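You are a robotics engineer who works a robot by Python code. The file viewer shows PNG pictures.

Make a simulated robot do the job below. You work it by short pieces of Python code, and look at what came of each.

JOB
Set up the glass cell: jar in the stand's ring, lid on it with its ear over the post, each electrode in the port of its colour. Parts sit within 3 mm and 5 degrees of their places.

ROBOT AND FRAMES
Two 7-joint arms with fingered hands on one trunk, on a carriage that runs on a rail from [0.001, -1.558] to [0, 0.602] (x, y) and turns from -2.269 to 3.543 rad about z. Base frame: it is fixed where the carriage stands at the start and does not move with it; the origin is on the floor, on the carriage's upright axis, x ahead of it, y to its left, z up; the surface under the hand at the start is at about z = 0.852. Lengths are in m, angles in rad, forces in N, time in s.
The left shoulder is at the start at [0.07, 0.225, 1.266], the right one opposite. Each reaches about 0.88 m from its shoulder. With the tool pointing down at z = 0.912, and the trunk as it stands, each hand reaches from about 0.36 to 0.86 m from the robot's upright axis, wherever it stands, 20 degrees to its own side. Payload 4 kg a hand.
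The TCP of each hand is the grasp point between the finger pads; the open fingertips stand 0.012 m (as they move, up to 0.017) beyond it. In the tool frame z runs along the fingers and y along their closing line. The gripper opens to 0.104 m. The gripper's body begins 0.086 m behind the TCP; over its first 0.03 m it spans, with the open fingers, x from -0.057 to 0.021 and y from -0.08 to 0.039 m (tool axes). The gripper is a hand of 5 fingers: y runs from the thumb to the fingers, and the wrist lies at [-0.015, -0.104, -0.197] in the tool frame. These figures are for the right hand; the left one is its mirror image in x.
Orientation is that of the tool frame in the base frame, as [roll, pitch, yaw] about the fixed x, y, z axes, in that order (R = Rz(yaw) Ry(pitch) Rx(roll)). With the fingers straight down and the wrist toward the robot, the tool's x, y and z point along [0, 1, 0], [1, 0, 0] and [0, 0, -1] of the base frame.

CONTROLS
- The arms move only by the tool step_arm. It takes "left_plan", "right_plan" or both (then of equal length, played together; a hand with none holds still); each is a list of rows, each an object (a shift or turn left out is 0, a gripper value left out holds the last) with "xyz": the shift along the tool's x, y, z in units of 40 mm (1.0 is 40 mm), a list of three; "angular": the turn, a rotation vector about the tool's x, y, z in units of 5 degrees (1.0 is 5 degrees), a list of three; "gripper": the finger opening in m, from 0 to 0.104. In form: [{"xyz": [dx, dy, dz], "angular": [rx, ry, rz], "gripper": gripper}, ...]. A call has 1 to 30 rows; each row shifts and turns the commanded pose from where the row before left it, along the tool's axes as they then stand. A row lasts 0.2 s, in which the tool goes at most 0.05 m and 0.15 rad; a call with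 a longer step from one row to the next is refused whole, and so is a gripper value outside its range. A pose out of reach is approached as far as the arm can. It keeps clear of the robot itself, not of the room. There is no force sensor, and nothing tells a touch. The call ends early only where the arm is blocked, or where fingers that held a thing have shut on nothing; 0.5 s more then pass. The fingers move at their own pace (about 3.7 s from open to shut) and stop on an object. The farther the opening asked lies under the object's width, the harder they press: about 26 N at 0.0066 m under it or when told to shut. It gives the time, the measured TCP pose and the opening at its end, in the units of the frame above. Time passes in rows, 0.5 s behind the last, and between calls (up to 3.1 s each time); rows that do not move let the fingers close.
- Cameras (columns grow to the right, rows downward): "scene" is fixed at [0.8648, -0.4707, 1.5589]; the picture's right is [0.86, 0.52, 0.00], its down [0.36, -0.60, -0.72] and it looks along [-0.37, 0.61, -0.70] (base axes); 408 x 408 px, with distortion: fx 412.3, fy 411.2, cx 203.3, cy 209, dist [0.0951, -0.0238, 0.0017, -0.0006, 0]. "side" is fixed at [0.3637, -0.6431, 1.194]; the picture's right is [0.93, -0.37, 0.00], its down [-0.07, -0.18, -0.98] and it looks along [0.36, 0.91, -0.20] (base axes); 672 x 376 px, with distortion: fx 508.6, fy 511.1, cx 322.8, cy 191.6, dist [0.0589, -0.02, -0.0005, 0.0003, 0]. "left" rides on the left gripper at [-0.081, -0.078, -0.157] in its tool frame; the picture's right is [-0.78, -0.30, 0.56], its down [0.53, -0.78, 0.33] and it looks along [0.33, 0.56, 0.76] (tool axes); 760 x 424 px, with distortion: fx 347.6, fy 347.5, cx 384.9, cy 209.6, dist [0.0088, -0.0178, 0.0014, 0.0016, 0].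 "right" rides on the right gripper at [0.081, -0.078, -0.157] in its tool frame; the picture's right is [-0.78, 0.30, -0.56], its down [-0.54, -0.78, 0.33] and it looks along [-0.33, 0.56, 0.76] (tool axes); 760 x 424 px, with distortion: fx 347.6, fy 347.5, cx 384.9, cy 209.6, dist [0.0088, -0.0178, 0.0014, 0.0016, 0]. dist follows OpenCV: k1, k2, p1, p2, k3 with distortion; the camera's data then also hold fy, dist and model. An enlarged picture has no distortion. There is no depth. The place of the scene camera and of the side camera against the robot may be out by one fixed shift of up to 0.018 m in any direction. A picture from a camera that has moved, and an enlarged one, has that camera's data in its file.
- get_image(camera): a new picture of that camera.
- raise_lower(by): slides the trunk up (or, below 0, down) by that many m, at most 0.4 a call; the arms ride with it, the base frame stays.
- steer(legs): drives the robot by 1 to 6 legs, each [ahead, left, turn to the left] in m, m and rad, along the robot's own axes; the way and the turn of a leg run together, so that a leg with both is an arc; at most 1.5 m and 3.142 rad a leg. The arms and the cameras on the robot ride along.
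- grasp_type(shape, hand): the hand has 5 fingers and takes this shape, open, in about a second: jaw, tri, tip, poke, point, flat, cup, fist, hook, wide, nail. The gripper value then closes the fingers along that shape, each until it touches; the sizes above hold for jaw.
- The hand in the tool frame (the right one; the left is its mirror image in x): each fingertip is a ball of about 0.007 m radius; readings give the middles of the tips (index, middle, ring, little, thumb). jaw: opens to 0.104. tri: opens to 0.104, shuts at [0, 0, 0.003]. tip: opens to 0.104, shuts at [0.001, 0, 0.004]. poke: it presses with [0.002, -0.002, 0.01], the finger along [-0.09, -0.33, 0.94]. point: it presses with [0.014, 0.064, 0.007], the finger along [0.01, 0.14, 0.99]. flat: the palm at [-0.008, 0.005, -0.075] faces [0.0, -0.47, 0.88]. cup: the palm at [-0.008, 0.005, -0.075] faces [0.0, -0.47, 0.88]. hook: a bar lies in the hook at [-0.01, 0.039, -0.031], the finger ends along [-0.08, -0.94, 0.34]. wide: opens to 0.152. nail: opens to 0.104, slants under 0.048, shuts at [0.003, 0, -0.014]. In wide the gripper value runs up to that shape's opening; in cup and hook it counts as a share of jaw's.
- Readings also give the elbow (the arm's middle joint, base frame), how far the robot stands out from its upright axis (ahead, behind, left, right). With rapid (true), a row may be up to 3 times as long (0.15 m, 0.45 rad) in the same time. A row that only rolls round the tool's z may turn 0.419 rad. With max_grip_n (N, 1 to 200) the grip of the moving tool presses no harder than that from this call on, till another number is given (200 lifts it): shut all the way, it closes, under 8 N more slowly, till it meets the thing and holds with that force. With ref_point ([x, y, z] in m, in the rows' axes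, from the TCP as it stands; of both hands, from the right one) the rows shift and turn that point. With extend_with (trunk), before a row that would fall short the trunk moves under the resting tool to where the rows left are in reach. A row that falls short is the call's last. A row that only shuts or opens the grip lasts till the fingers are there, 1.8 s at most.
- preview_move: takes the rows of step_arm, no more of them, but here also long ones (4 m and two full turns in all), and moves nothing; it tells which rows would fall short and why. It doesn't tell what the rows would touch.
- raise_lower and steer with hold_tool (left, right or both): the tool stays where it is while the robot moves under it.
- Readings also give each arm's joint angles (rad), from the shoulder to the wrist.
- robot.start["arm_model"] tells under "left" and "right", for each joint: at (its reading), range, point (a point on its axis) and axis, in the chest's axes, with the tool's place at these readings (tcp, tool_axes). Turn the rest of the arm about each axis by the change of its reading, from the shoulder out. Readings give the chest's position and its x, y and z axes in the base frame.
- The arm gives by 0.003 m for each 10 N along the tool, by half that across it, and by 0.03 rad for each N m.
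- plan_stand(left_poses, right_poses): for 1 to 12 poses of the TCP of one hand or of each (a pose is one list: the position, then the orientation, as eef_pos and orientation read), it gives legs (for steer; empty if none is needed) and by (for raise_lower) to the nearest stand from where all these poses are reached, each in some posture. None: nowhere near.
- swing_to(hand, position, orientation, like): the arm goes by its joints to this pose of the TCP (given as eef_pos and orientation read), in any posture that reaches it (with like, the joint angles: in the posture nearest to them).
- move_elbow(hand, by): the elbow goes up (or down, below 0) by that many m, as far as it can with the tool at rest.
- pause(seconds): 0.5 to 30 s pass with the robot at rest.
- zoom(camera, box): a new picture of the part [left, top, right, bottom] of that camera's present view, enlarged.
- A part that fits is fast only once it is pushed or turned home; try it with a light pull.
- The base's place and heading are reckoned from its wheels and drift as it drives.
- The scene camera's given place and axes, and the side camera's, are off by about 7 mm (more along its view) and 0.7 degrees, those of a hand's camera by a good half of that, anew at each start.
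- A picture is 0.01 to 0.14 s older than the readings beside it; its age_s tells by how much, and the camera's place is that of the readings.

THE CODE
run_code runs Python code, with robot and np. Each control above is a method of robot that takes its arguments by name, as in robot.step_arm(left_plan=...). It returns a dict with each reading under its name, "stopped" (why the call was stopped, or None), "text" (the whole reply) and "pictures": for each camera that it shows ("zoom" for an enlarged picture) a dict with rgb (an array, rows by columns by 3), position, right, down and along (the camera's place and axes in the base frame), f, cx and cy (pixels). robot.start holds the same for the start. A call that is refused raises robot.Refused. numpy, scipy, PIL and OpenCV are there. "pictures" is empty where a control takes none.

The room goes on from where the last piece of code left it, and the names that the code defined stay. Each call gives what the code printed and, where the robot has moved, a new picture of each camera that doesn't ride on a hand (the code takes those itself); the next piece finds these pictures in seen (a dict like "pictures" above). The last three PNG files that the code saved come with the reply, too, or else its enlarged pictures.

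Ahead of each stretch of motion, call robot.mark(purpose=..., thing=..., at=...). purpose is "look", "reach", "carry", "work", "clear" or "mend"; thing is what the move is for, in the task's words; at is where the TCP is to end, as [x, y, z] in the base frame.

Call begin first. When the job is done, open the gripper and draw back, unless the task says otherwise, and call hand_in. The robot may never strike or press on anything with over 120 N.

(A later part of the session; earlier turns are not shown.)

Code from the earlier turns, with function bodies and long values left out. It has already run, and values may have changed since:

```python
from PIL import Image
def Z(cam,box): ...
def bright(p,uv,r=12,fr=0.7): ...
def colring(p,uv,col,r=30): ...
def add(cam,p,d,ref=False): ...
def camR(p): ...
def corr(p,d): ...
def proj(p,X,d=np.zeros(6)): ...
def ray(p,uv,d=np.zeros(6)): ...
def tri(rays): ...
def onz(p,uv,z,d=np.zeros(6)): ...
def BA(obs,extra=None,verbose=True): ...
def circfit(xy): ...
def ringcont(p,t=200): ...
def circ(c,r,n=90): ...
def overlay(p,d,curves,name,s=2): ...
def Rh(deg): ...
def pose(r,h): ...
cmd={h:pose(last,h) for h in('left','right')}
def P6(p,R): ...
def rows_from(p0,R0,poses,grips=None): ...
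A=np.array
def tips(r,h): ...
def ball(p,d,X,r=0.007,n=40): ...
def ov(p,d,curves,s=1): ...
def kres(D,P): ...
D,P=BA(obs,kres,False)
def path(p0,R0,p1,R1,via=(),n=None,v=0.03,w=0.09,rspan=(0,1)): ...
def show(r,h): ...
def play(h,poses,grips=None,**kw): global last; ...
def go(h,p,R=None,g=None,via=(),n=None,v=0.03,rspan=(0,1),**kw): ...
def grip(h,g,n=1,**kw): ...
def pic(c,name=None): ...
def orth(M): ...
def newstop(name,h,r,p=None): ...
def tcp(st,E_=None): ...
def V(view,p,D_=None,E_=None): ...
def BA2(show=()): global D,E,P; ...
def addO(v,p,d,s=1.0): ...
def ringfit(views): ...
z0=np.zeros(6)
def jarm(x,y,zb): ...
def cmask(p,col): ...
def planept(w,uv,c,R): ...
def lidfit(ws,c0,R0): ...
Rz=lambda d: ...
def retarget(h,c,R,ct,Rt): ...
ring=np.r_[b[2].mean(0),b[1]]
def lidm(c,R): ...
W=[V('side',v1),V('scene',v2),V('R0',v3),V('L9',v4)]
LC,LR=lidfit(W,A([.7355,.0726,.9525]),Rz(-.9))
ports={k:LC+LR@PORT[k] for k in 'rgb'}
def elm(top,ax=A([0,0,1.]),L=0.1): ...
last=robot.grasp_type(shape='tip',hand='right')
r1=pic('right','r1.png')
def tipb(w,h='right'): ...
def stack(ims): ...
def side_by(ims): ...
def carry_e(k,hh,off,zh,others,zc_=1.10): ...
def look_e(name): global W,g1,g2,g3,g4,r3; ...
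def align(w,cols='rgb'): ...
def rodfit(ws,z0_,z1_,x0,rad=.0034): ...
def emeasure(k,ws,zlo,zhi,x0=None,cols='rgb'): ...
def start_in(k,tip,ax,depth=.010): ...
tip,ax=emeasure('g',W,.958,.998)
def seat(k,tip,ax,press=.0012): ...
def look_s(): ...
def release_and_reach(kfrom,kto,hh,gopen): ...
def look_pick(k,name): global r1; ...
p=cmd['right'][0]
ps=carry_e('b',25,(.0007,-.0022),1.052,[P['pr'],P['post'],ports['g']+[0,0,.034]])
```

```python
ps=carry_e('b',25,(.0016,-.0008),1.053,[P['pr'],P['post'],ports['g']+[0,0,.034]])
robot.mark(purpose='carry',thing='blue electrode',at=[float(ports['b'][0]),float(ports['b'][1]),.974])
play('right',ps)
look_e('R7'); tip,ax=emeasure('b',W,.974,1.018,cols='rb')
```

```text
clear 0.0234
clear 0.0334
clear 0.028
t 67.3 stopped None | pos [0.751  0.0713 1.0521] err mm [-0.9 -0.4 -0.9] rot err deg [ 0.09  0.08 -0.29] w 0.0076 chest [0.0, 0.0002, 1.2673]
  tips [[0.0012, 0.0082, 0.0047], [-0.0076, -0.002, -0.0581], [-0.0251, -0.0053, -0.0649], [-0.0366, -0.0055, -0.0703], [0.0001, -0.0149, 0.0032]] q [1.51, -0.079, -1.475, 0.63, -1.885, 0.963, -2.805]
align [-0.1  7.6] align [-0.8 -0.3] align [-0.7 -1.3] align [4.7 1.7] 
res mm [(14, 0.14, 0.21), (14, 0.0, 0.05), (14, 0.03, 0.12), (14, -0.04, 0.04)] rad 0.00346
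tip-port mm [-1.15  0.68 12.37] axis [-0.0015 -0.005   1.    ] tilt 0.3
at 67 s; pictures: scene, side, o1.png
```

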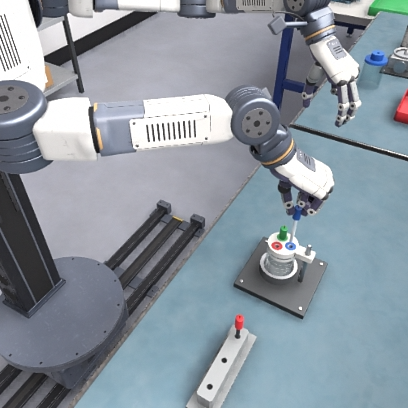

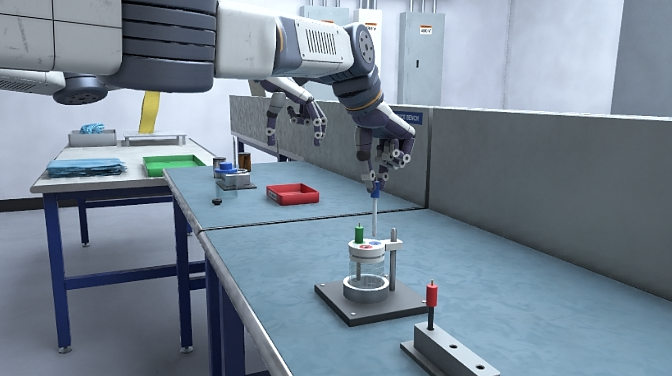

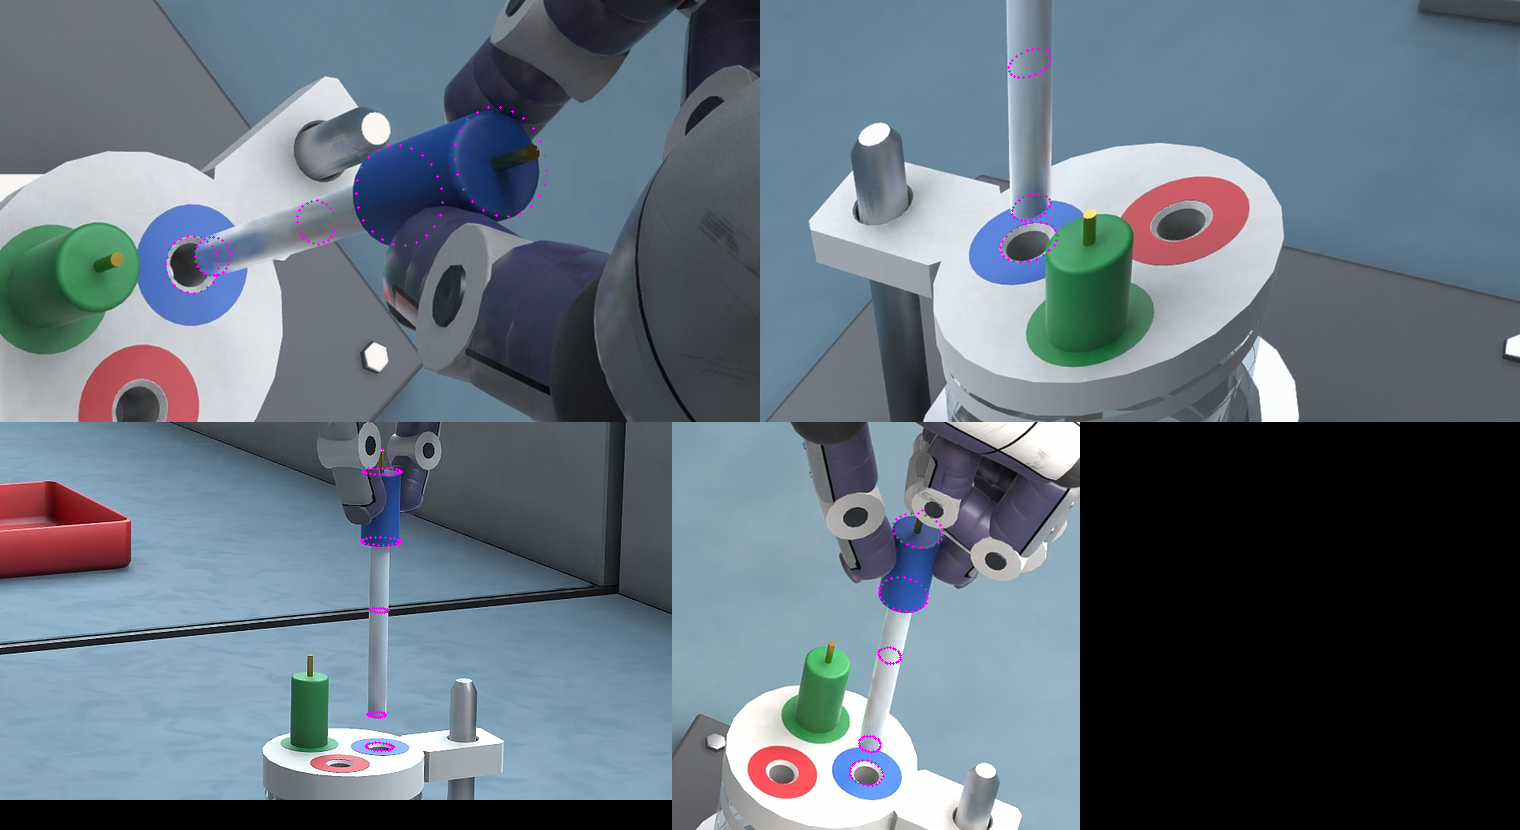

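```python
start_in('b',tip,ax)
look_e('R8'); tip,ax=emeasure('b',W,.958,.998,cols='rb')
```

```text
t 68.9 stopped None | pos [0.7544 0.071  1.0309] err mm [ 1.2 -0.5  0.3] rot err deg [ 0.04 -0.24  0.22] w 0.0084 chest [-0.0001, 0.0005, 1.2673]
  tips [[0.002, 0.0083, 0.004], [-0.0076, -0.002, -0.0581], [-0.0251, -0.0053, -0.0649], [-0.0366, -0.0055, -0.0703], [-0.0001, -0.0144, 0.0028]] q [1.48, -0.091, -1.485, 0.602, -1.892, 0.929, -2.826]
align [ 3.  -1.6] align [-0.8 -0.3] align [-0.6 -1.3] align [5.5 2. ] 
res mm [(14, 0.04, 0.06), (14, 0.0, 0.05), (14, -0.1, 0.16), (14, -0.07, 0.08)] rad 0.00347
tip-port mm [-0.38 -0.19 -8.82] axis [ 0.0147 -0.0056  0.9999] tilt 0.9
at 69 s; pictures: scene, side, o1.png
```

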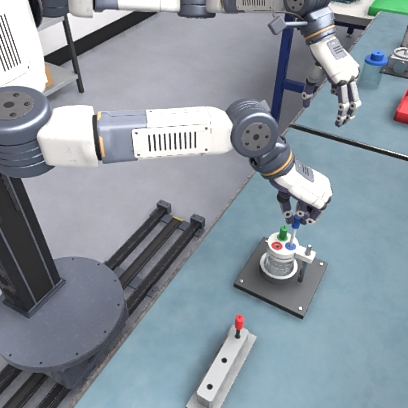

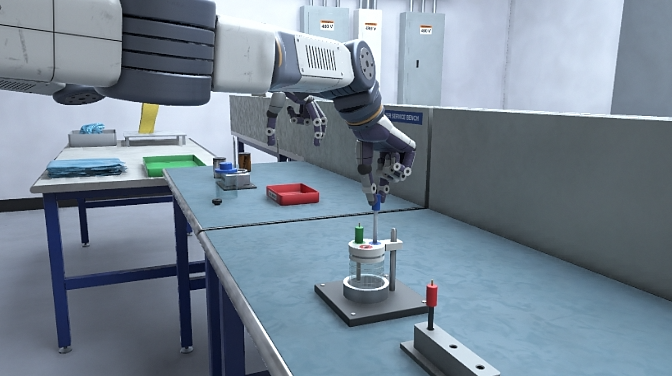

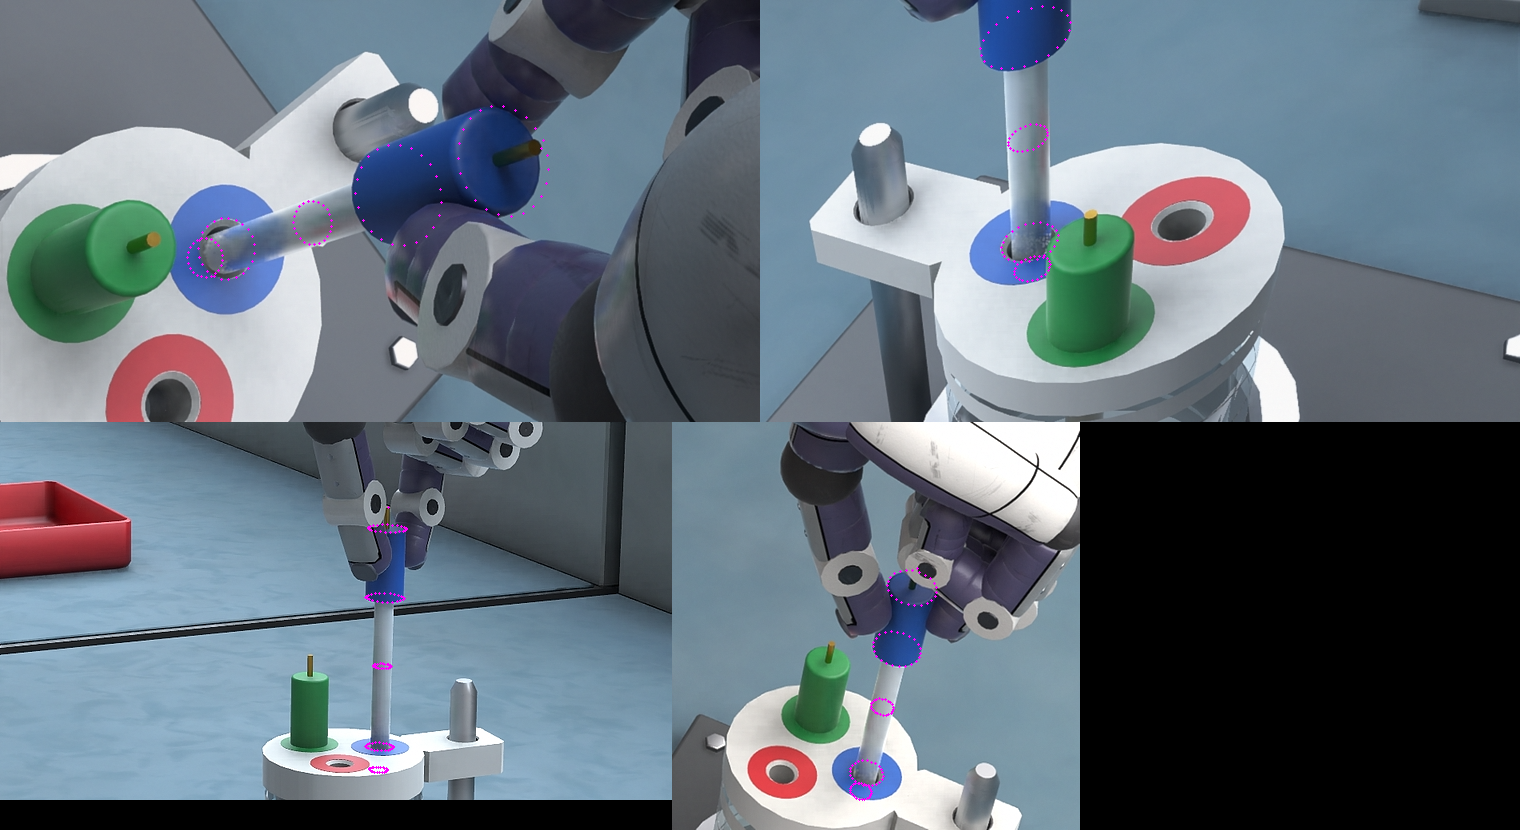

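```python
seat('b',tip-[0,0,.0006],ax); look_s()
```

```text
[0.7524 0.0721 0.9729]
t 70.6 stopped None | pos [0.7533 0.0713 0.9745] err mm [ 0.9 -0.8  1.6] rot err deg [ 0.04 -0.24  0.11] w 0.0084 chest [-0.0001, 0.0005, 1.2673]
  tips [[0.002, 0.0083, 0.004], [-0.0076, -0.002, -0.0581], [-0.0251, -0.0053, -0.0649], [-0.0366, -0.0055, -0.0703], [-0.0001, -0.0144, 0.0028]] q [1.396, -0.122, -1.513, 0.531, -1.909, 0.836, -2.848]
at 71 s; pictures: scene, side, o1.png
```

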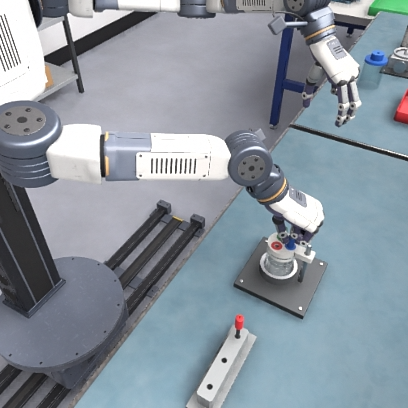

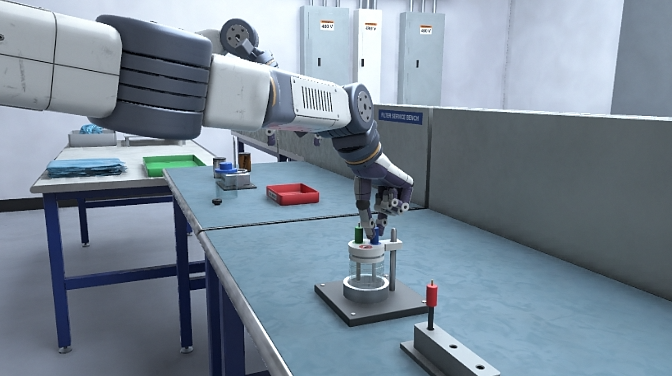

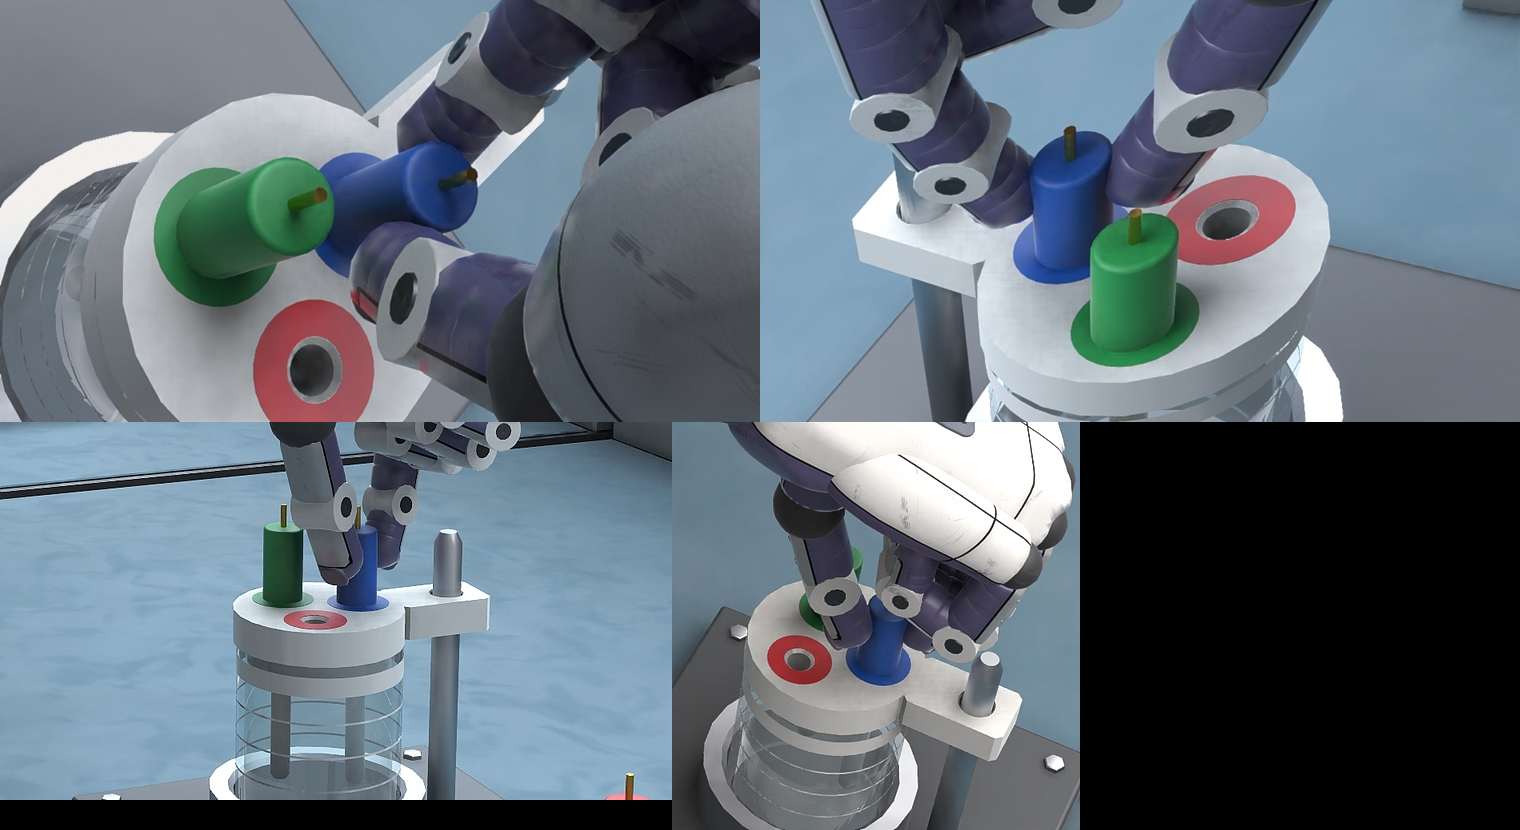

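```python
release_and_reach('b','r',0,0.026)
a,b=look_pick('r','R9')
```

```text
t 71.9 stopped None | pos [0.7524 0.0711 0.9713] err mm [ 0.  -1.  -1.6] rot err deg [ 0.04 -0.24  0.22] w 0.0267 chest [0.0, 0.0005, 1.2673]
  tips [[0.0004, 0.0214, 0.0032], [-0.0092, -0.0043, -0.0481], [-0.0246, -0.0048, -0.0583], [-0.036, -0.0092, -0.0631], [0.0, -0.0211, 0.0036]] q [1.395, -0.124, -1.513, 0.529, -1.909, 0.834, -2.848]
t 75.1 stopped None | pos [ 0.7371 -0.1192  0.9746] err mm [-0.2 -1.  -1.4] rot err deg [0.06 0.02 0.18] w 0.0321 chest [0.0, 0.0006, 1.2673]
  tips [[0.0004, 0.0228, 0.0037], [-0.0088, -0.0043, -0.0466], [-0.025, -0.0066, -0.0565], [-0.0369, -0.0087, -0.0606], [-0.0001, -0.024, 0.0035]] q [1.433, 0.391, -1.623, 1.136, -2.159, 0.984, -2.196]
in tool [ 0.0015 -0.0019  0.0156]
at 75 s; pictures: scene, side, o1.png
```

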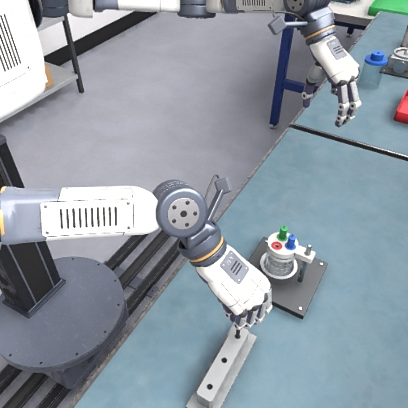

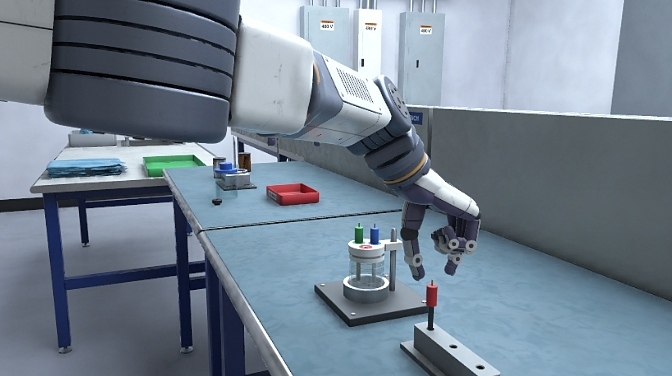

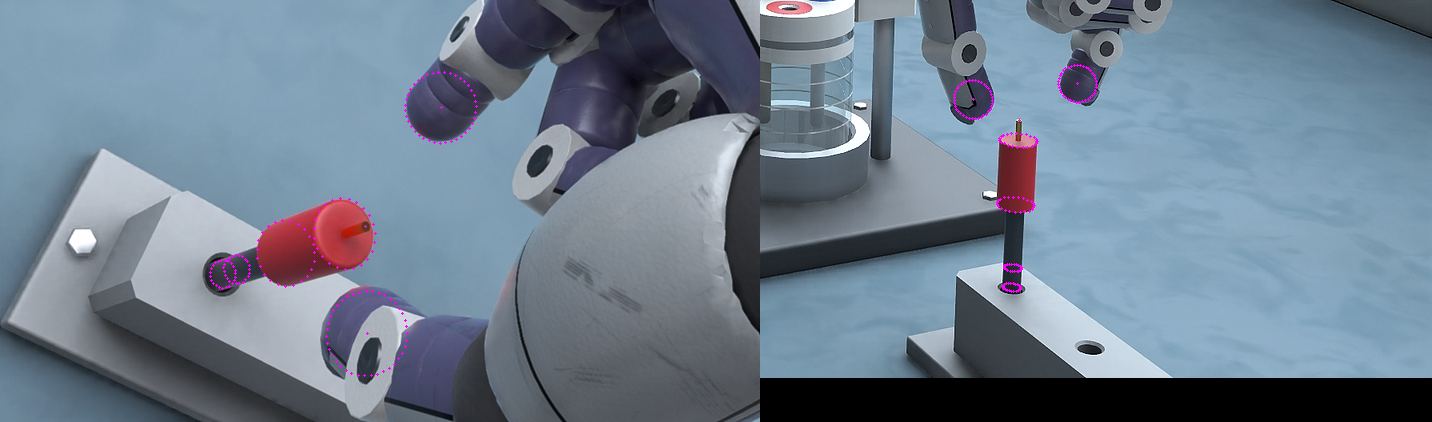

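```python
p=cmd['right'][0]+[.0004,.0008,0]
go('right',[p[0],p[1],.9485],v=0.012)
grip('right',0.0,n=2,max_grip_n=8)
a,b=look_pick('r','R10')
oth=[P['post'],ports['g']+[0,0,.034],ports['b']+[0,0,.034]]
ps=carry_e('r',-24,(.0007,-.0022),1.052,oth,zc_=1.075)
print(robot.preview_move(right_plan=rows_from(*cmd['right'],ps+[(ps[-1][0]-[0,0,.08],ps[-1][1])]))['text'].split('\n')[0])
```

```text
t 76.3 stopped None | pos [ 0.7371 -0.1166  0.9468] err mm [-0.6  0.8 -1.7] rot err deg [ 0.17 -0.09  0.3 ] w 0.0321 chest [-0.0001, 0.0005, 1.2673]
  tips [[0.0004, 0.0228, 0.0037], [-0.0088, -0.0043, -0.0466], [-0.025, -0.0066, -0.0565], [-0.0369, -0.0087, -0.0606], [-0.0001, -0.024, 0.0035]] q [1.395, 0.374, -1.639, 1.101, -2.187, 0.941, -2.182]
t 78.3 stopped None | pos [ 0.737  -0.117   0.9468] err mm [-0.7  0.4 -1.7] rot err deg [ 0.06 -0.09  0.18] w 0.0107 chest [-0.0001, 0.0005, 1.2673]
  tips [[0.0011, 0.0085, 0.0041], [-0.0089, -0.0037, -0.0523], [-0.025, -0.0068, -0.0622], [-0.0362, -0.0086, -0.0672], [0.0004, -0.0137, 0.0014]] q [1.395, 0.374, -1.639, 1.103, -2.187, 0.941, -2.18]
in tool [-0.0004 -0.002  -0.0124]
clear 0.0576
clear 0.0278
clear 0.0255
every row is in reach
at 78 s; pictures: scene, side, o1.png
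```

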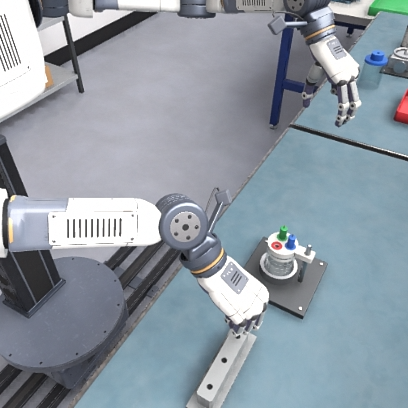

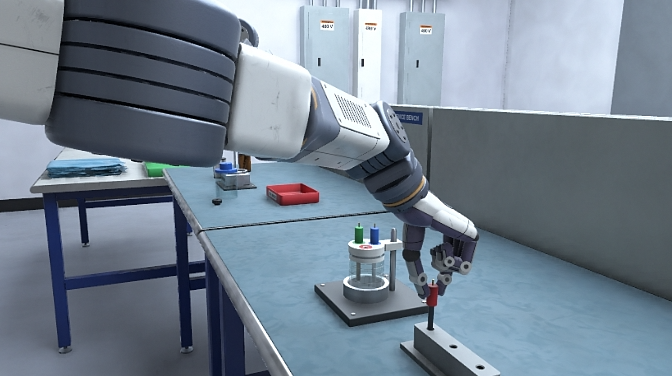

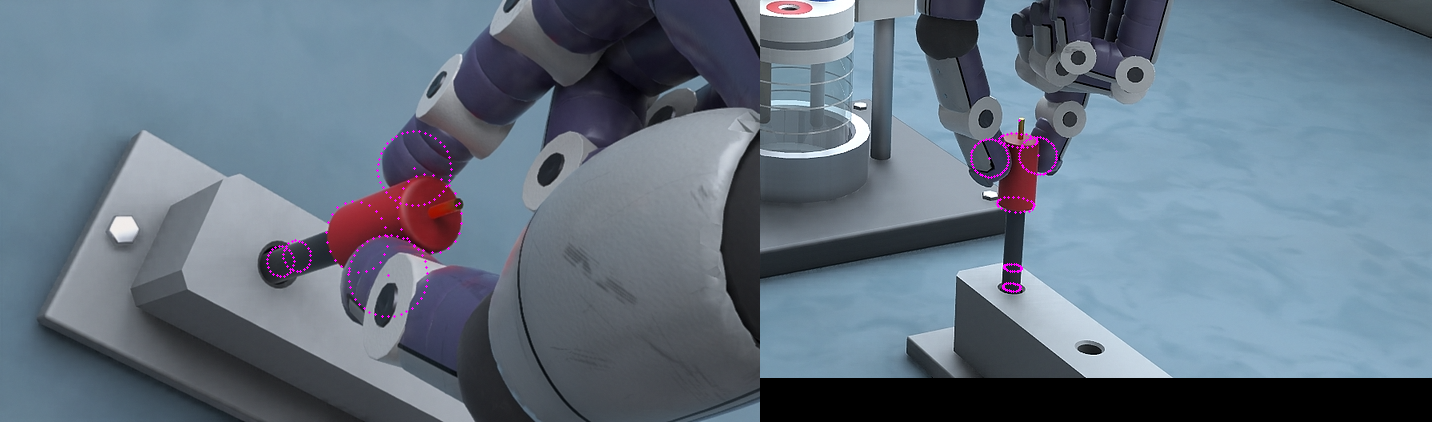

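```python
ps=carry_e('r',-24,(0,-.002),1.053,oth,zc_=1.075)
robot.mark(purpose='carry',thing='red electrode',at=[float(ports['r'][0]),float(ports['r'][1]),.974])
play('right',ps)
look_e('R11'); tip,ax=emeasure('r',W,.974,1.018,cols='r')
```

```text
clear 0.0573
clear 0.027
clear 0.025
t 82.0 stopped None | pos [0.7284 0.0582 1.0528] err mm [-1.1 -1.  -0.2] rot err deg [0.06 0.14 0.23] w 0.0102 chest [-0.0001, 0.0007, 1.267]
  tips [[0.0011, 0.0085, 0.0041], [-0.0091, -0.0022, -0.0581], [-0.0253, -0.0037, -0.066], [-0.0366, -0.0057, -0.07], [0.0002, -0.014, 0.0025]] q [1.555, -0.202, -1.607, 0.635, -2.175, 1.356, -1.808]
align [5.3 8.4] align [-2.  -0.1] align [-2.2 -2. ] align [7.4 3.5] 
res mm [(14, 0.1, 0.1), (14, -0.02, 0.02), (14, 0.15, 0.15), (11, 0.01, 0.02)] rad 0.00351
tip-port mm [-1.1   1.05 13.12] axis [ 0.0151 -0.0205  0.9997] tilt 1.46
at 82 s; pictures: scene, side, o1.png
```

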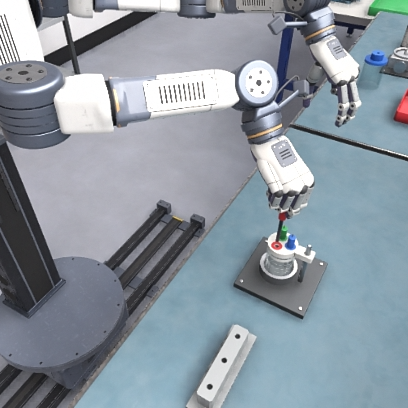

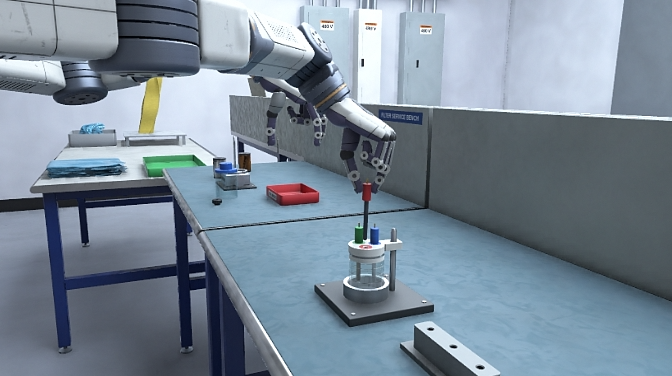

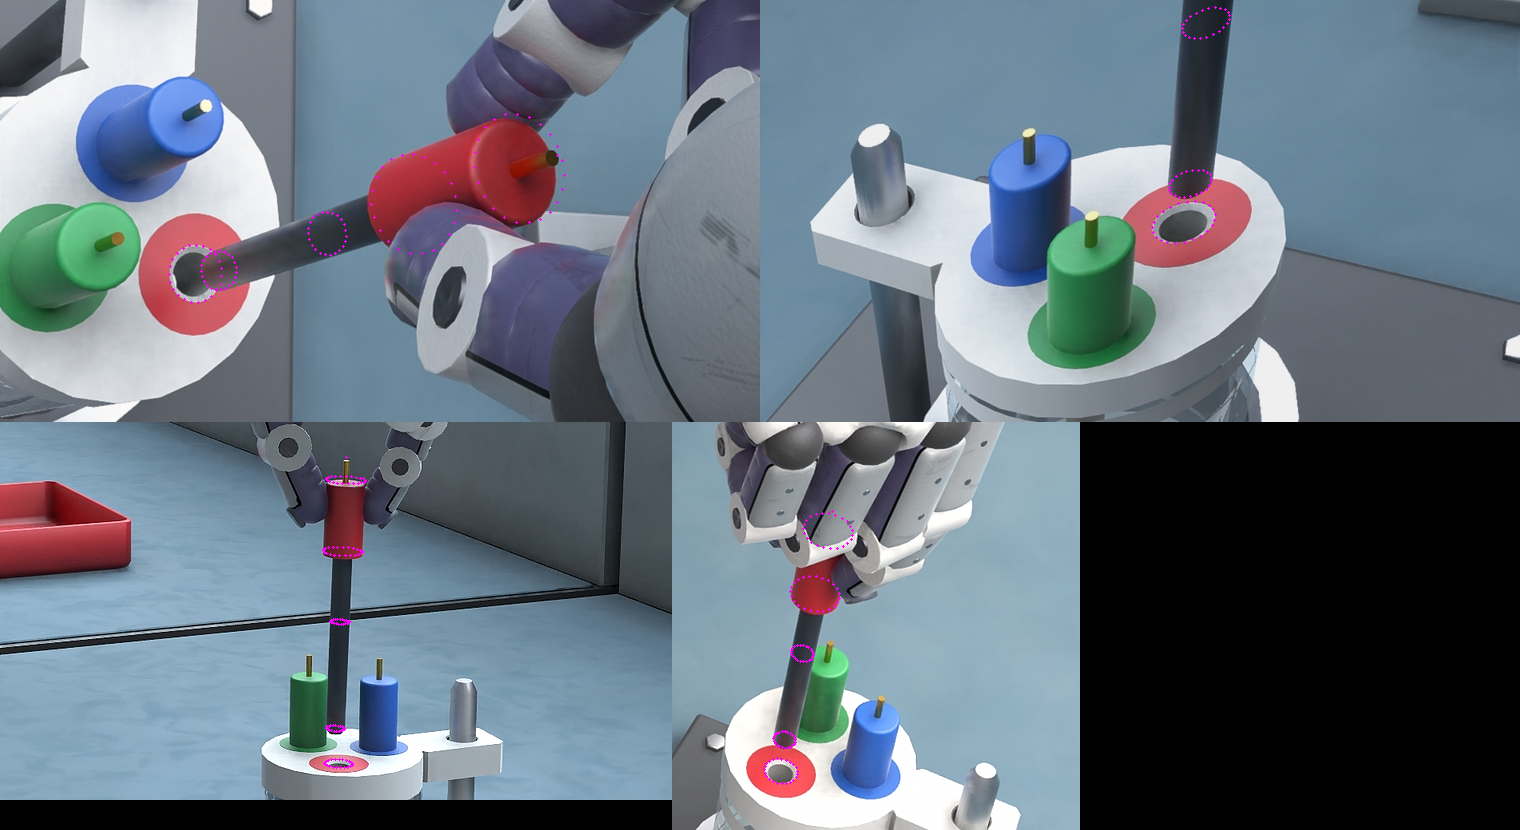

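```python
start_in('r',tip+[.0004,.0003,-.001],ax)
look_e('R12'); tip,ax=emeasure('r',W,.958,.998,cols='r')
```

```text
t 83.7 stopped None | pos [0.7274 0.0594 1.0309] err mm [-1.5 -0.3 -0. ] rot err deg [-0.25  0.21  0.07] w 0.0102 chest [-0.0001, 0.0005, 1.267]
  tips [[0.0011, 0.0085, 0.0041], [-0.0091, -0.0022, -0.0581], [-0.0253, -0.0037, -0.066], [-0.0366, -0.0057, -0.07], [0.0002, -0.014, 0.0025]] q [1.524, -0.216, -1.642, 0.625, -2.203, 1.333, -1.784]
align [ 2.3 13.8] align [-1.9 -0.1] align [-2.2 -2. ] align [8.3 2.4] 
res mm [(14, 0.08, 0.08), (14, -0.01, 0.01), (14, 0.21, 0.21), (14, 0.01, 0.01)] rad 0.00351
tip-port mm [ 0.04 -0.44 -8.81] axis [-0.0016  0.0013  1.    ] tilt 0.12
at 84 s; pictures: scene, side, o1.png
```

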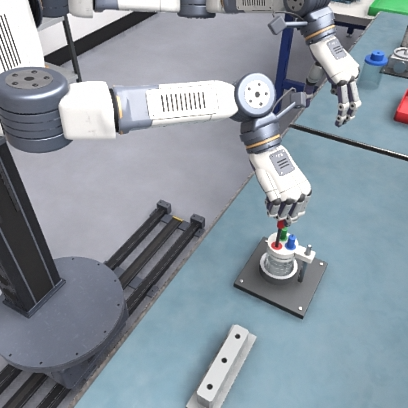

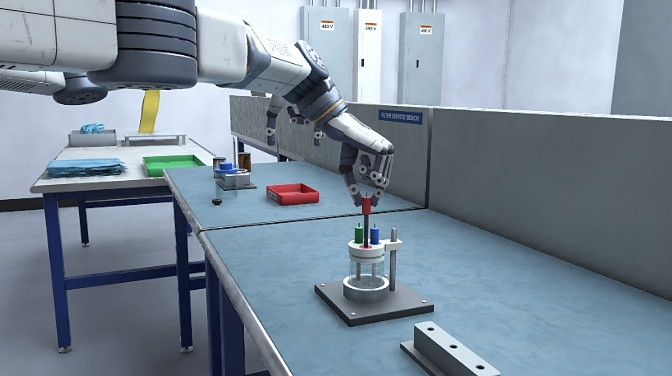

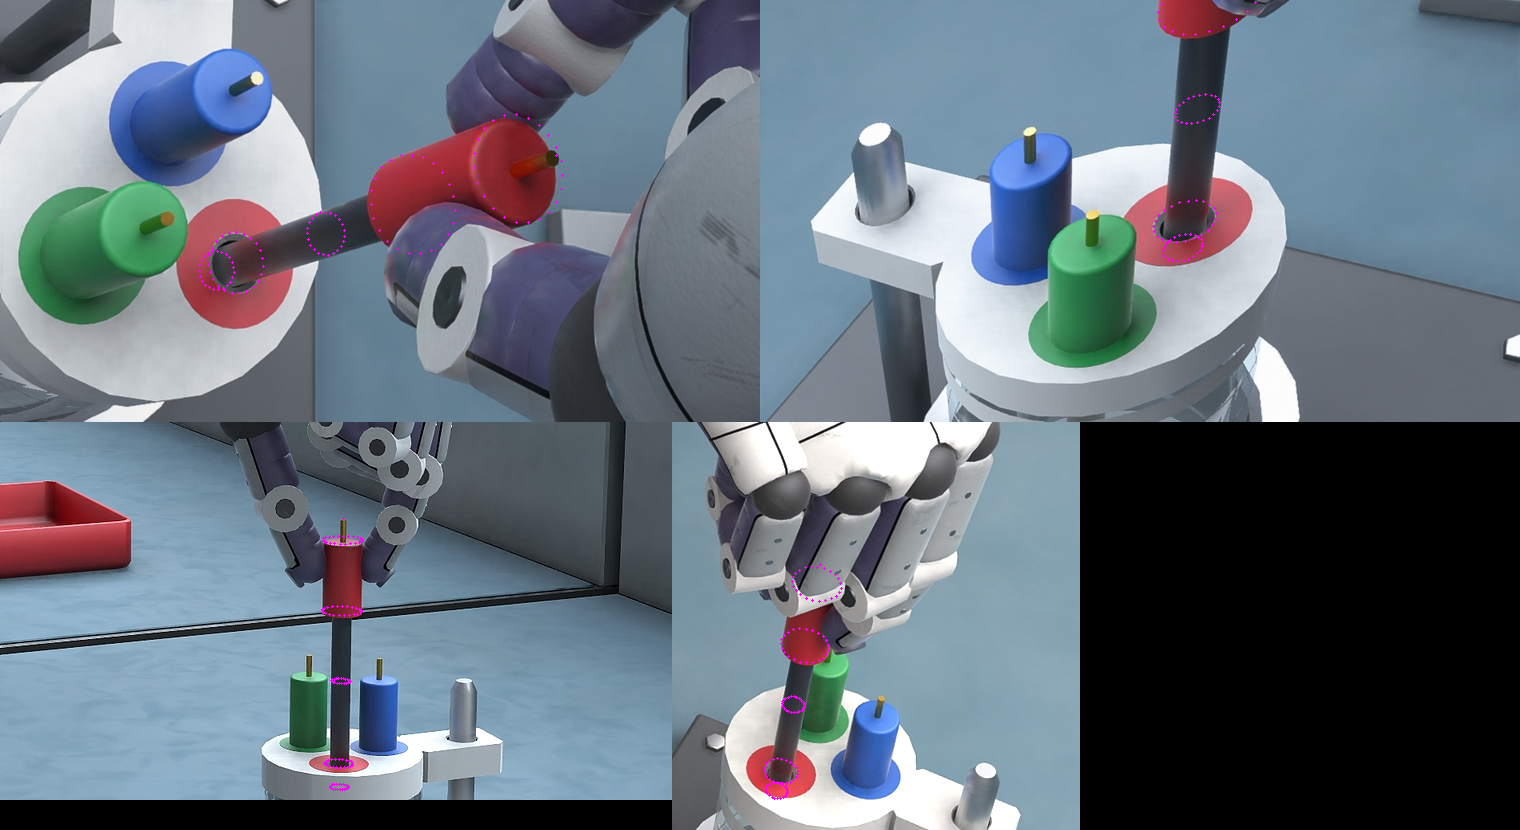

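```python
seat('r',tip-[0,0,.001],ax); look_s()
```

```text
[0.7289 0.06   0.9735]
t 85.7 stopped None | pos [0.7278 0.0605 0.9748] err mm [-1.1  0.5  1.3] rot err deg [-0.14  0.16  0.07] w 0.01 chest [-0.0003, 0.0005, 1.2671]
  tips [[0.0011, 0.0085, 0.0041], [-0.0091, -0.0022, -0.0581], [-0.0253, -0.0037, -0.066], [-0.0366, -0.0057, -0.07], [0.0002, -0.014, 0.0025]] q [1.435, -0.246, -1.689, 0.559, -2.236, 1.248, -1.756]
at 86 s; pictures: scene, side, o1.png
```

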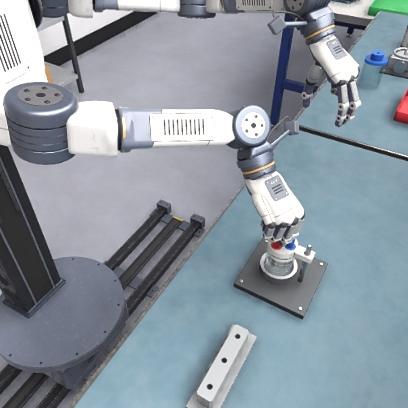

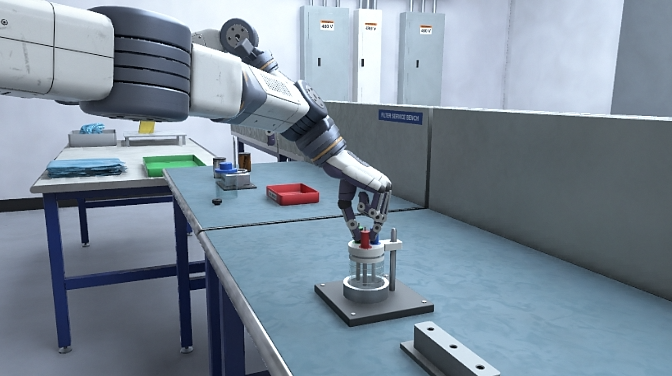

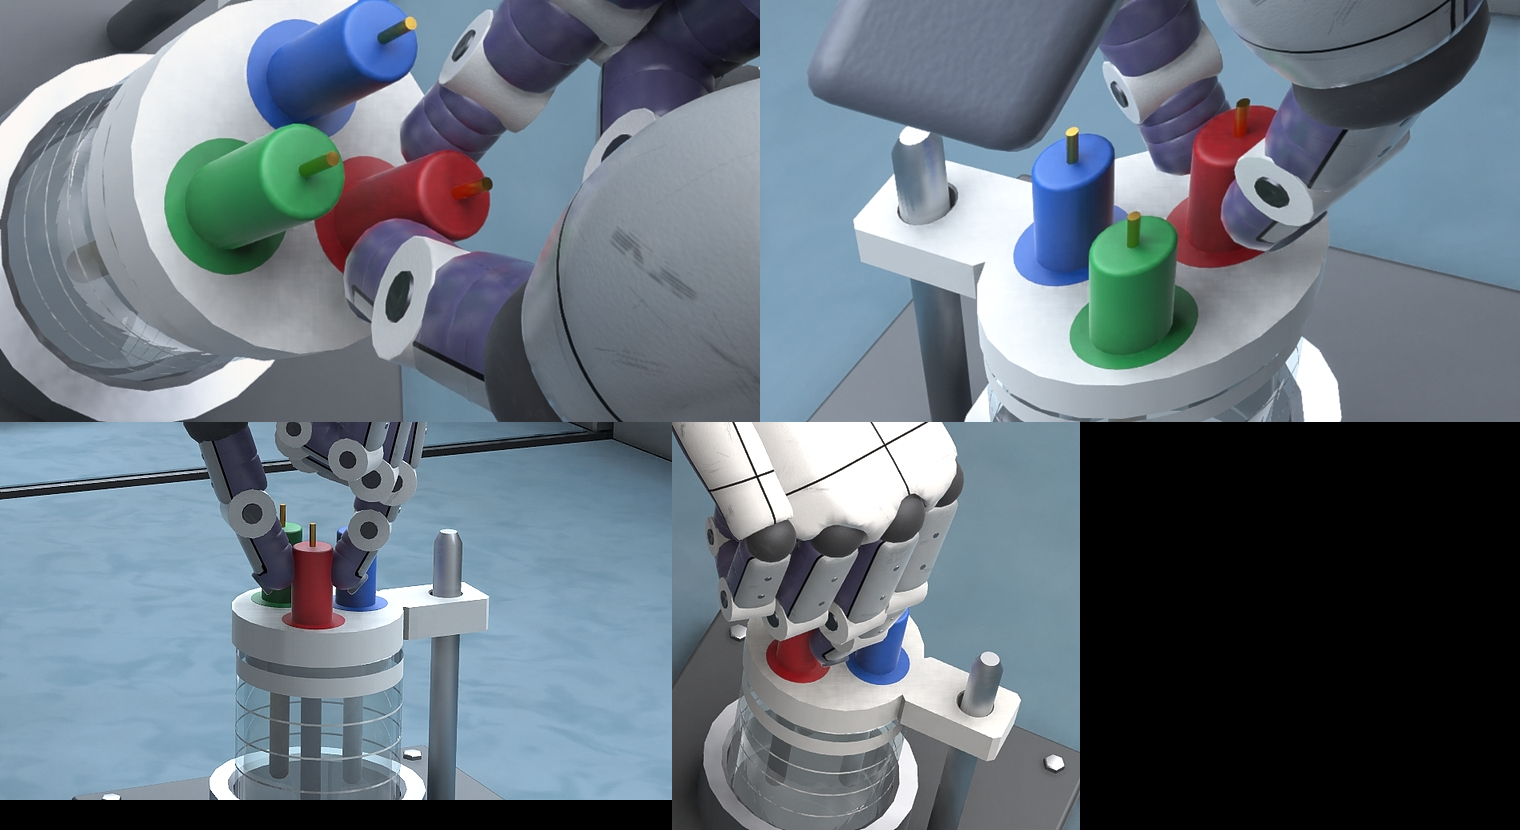

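```python
p=cmd['right'][0]; pt=A([.66,-.12,1.12])
robot.mark(purpose='clear',thing='red electrode',at=[.66,-.12,1.12])
grip('right',0.027)
ps=path(*cmd['right'],pt,Rh(0),via=[[p[0],p[1],1.02],[p[0],p[1],1.05],[p[0],p[1],1.08],[.70,0,1.115]],v=0.03,rspan=(0.25,1))
play('right',ps,[0.027 if q[2]<1.05 else 0.08 for q,_ in ps])
rf=pic('right'); newstop('R13','right',last,rf)
cu=proj(V('R13',rf),LC); print(cu)
x1=Z('side',[325,212,415,312]); x2=Z('scene',[252,215,325,290]); x3=Z('left',[570,0,730,150])
Wf=[V('side',x1),V('scene',x2),V('L9',x3)]
M=sum([elm(ports[k]+[0,0,.034]) for k in 'rgb'],[])+[circ([ring[0],ring[1],.9525],.03),circ(ring,.0374)]
Image.fromarray(ov(Wf[0],z0,M,2)).save('o1.png'); Image.fromarray(side_by([ov(Wf[1],z0,M,2),ov(Wf[2],z0,[],1)])).save('o2.png')
```

```text
t 87.0 stopped None | pos [0.7263 0.0598 0.9728] err mm [-2.6 -0.2 -0.7] rot err deg [-0.25  0.21  0.07] w 0.0277 chest [-0.0001, 0.0005, 1.267]
  tips [[-0.0001, 0.0212, 0.0033], [-0.0086, -0.0041, -0.0512], [-0.0244, -0.0066, -0.0577], [-0.0362, -0.0081, -0.0653], [0.0006, -0.0216, 0.0027]] q [1.433, -0.246, -1.689, 0.559, -2.236, 1.248, -1.754]
t 90.4 stopped None | pos [ 0.6599 -0.1198  1.1196] err mm [-0.1  0.2 -0.4] rot err deg [-0.23  0.03  0.07] w 0.0815 chest [-0.0002, 0.0003, 1.267]
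  tips [[-0.0006, 0.0467, 0.004], [-0.0082, -0.0036, -0.0476], [-0.0253, -0.0066, -0.0558], [-0.0358, -0.0088, -0.0611], [0.0002, -0.0483, 0.0036]] q [1.644, 0.569, -1.531, 1.566, -2.063, 1.309, -2.093]
[127.7436 130.1417]
at 90 s; pictures: scene, side, o1.png, o2.png
```

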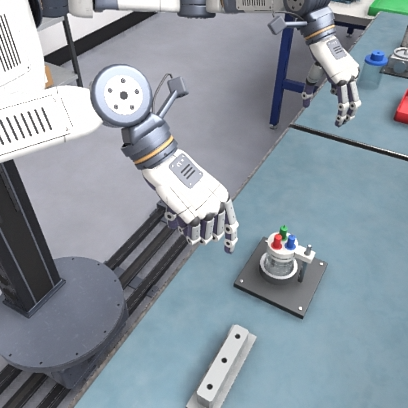

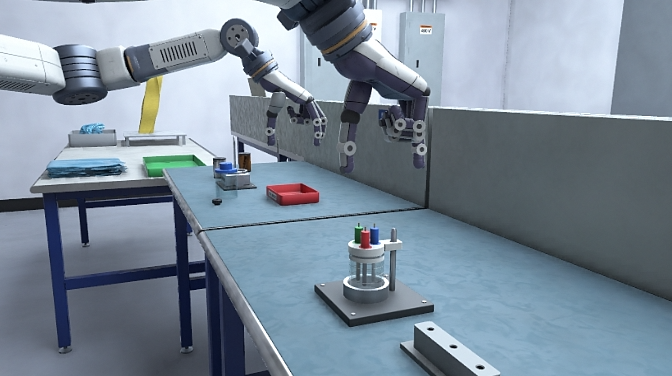

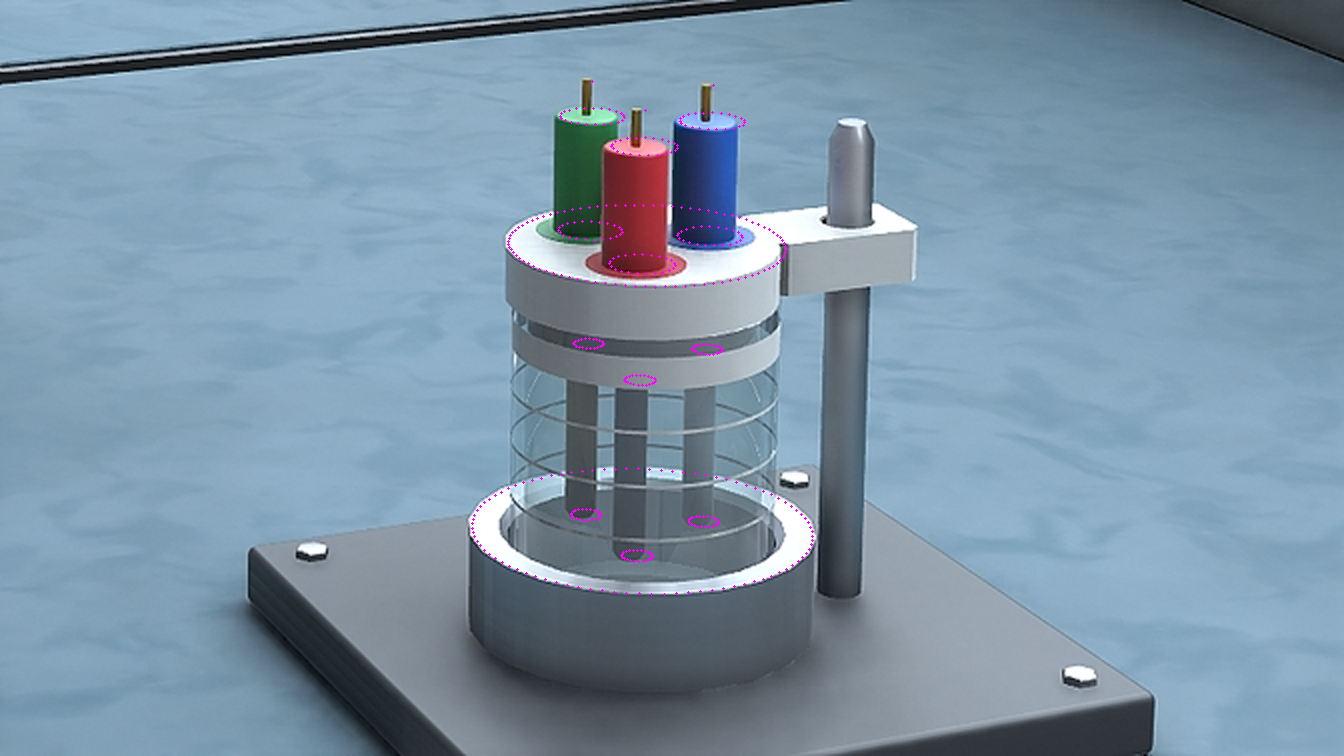

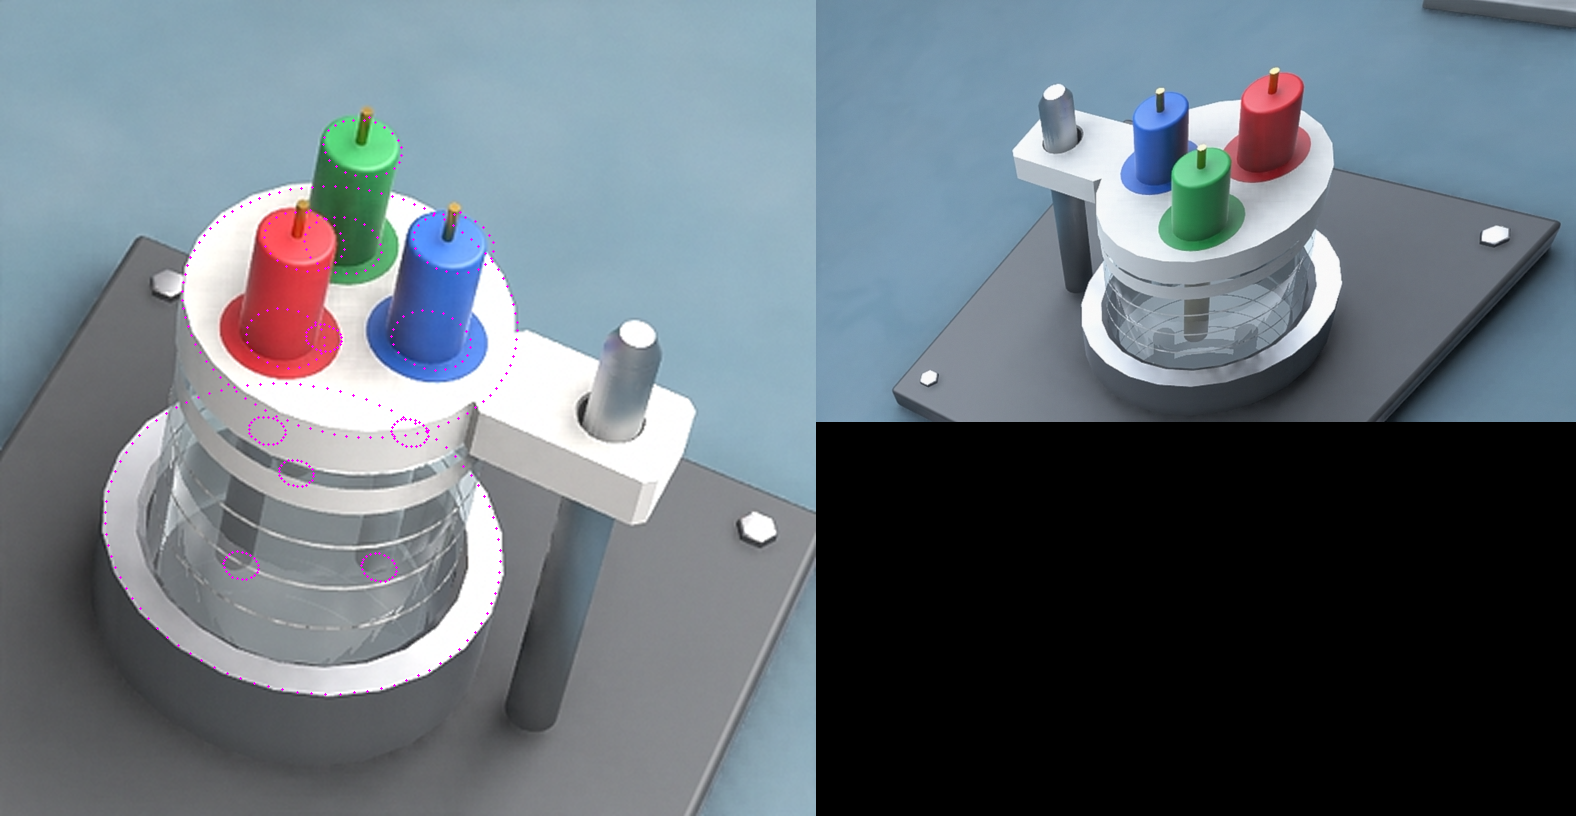

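Request:
hand_in()

```text
Handed in.
```

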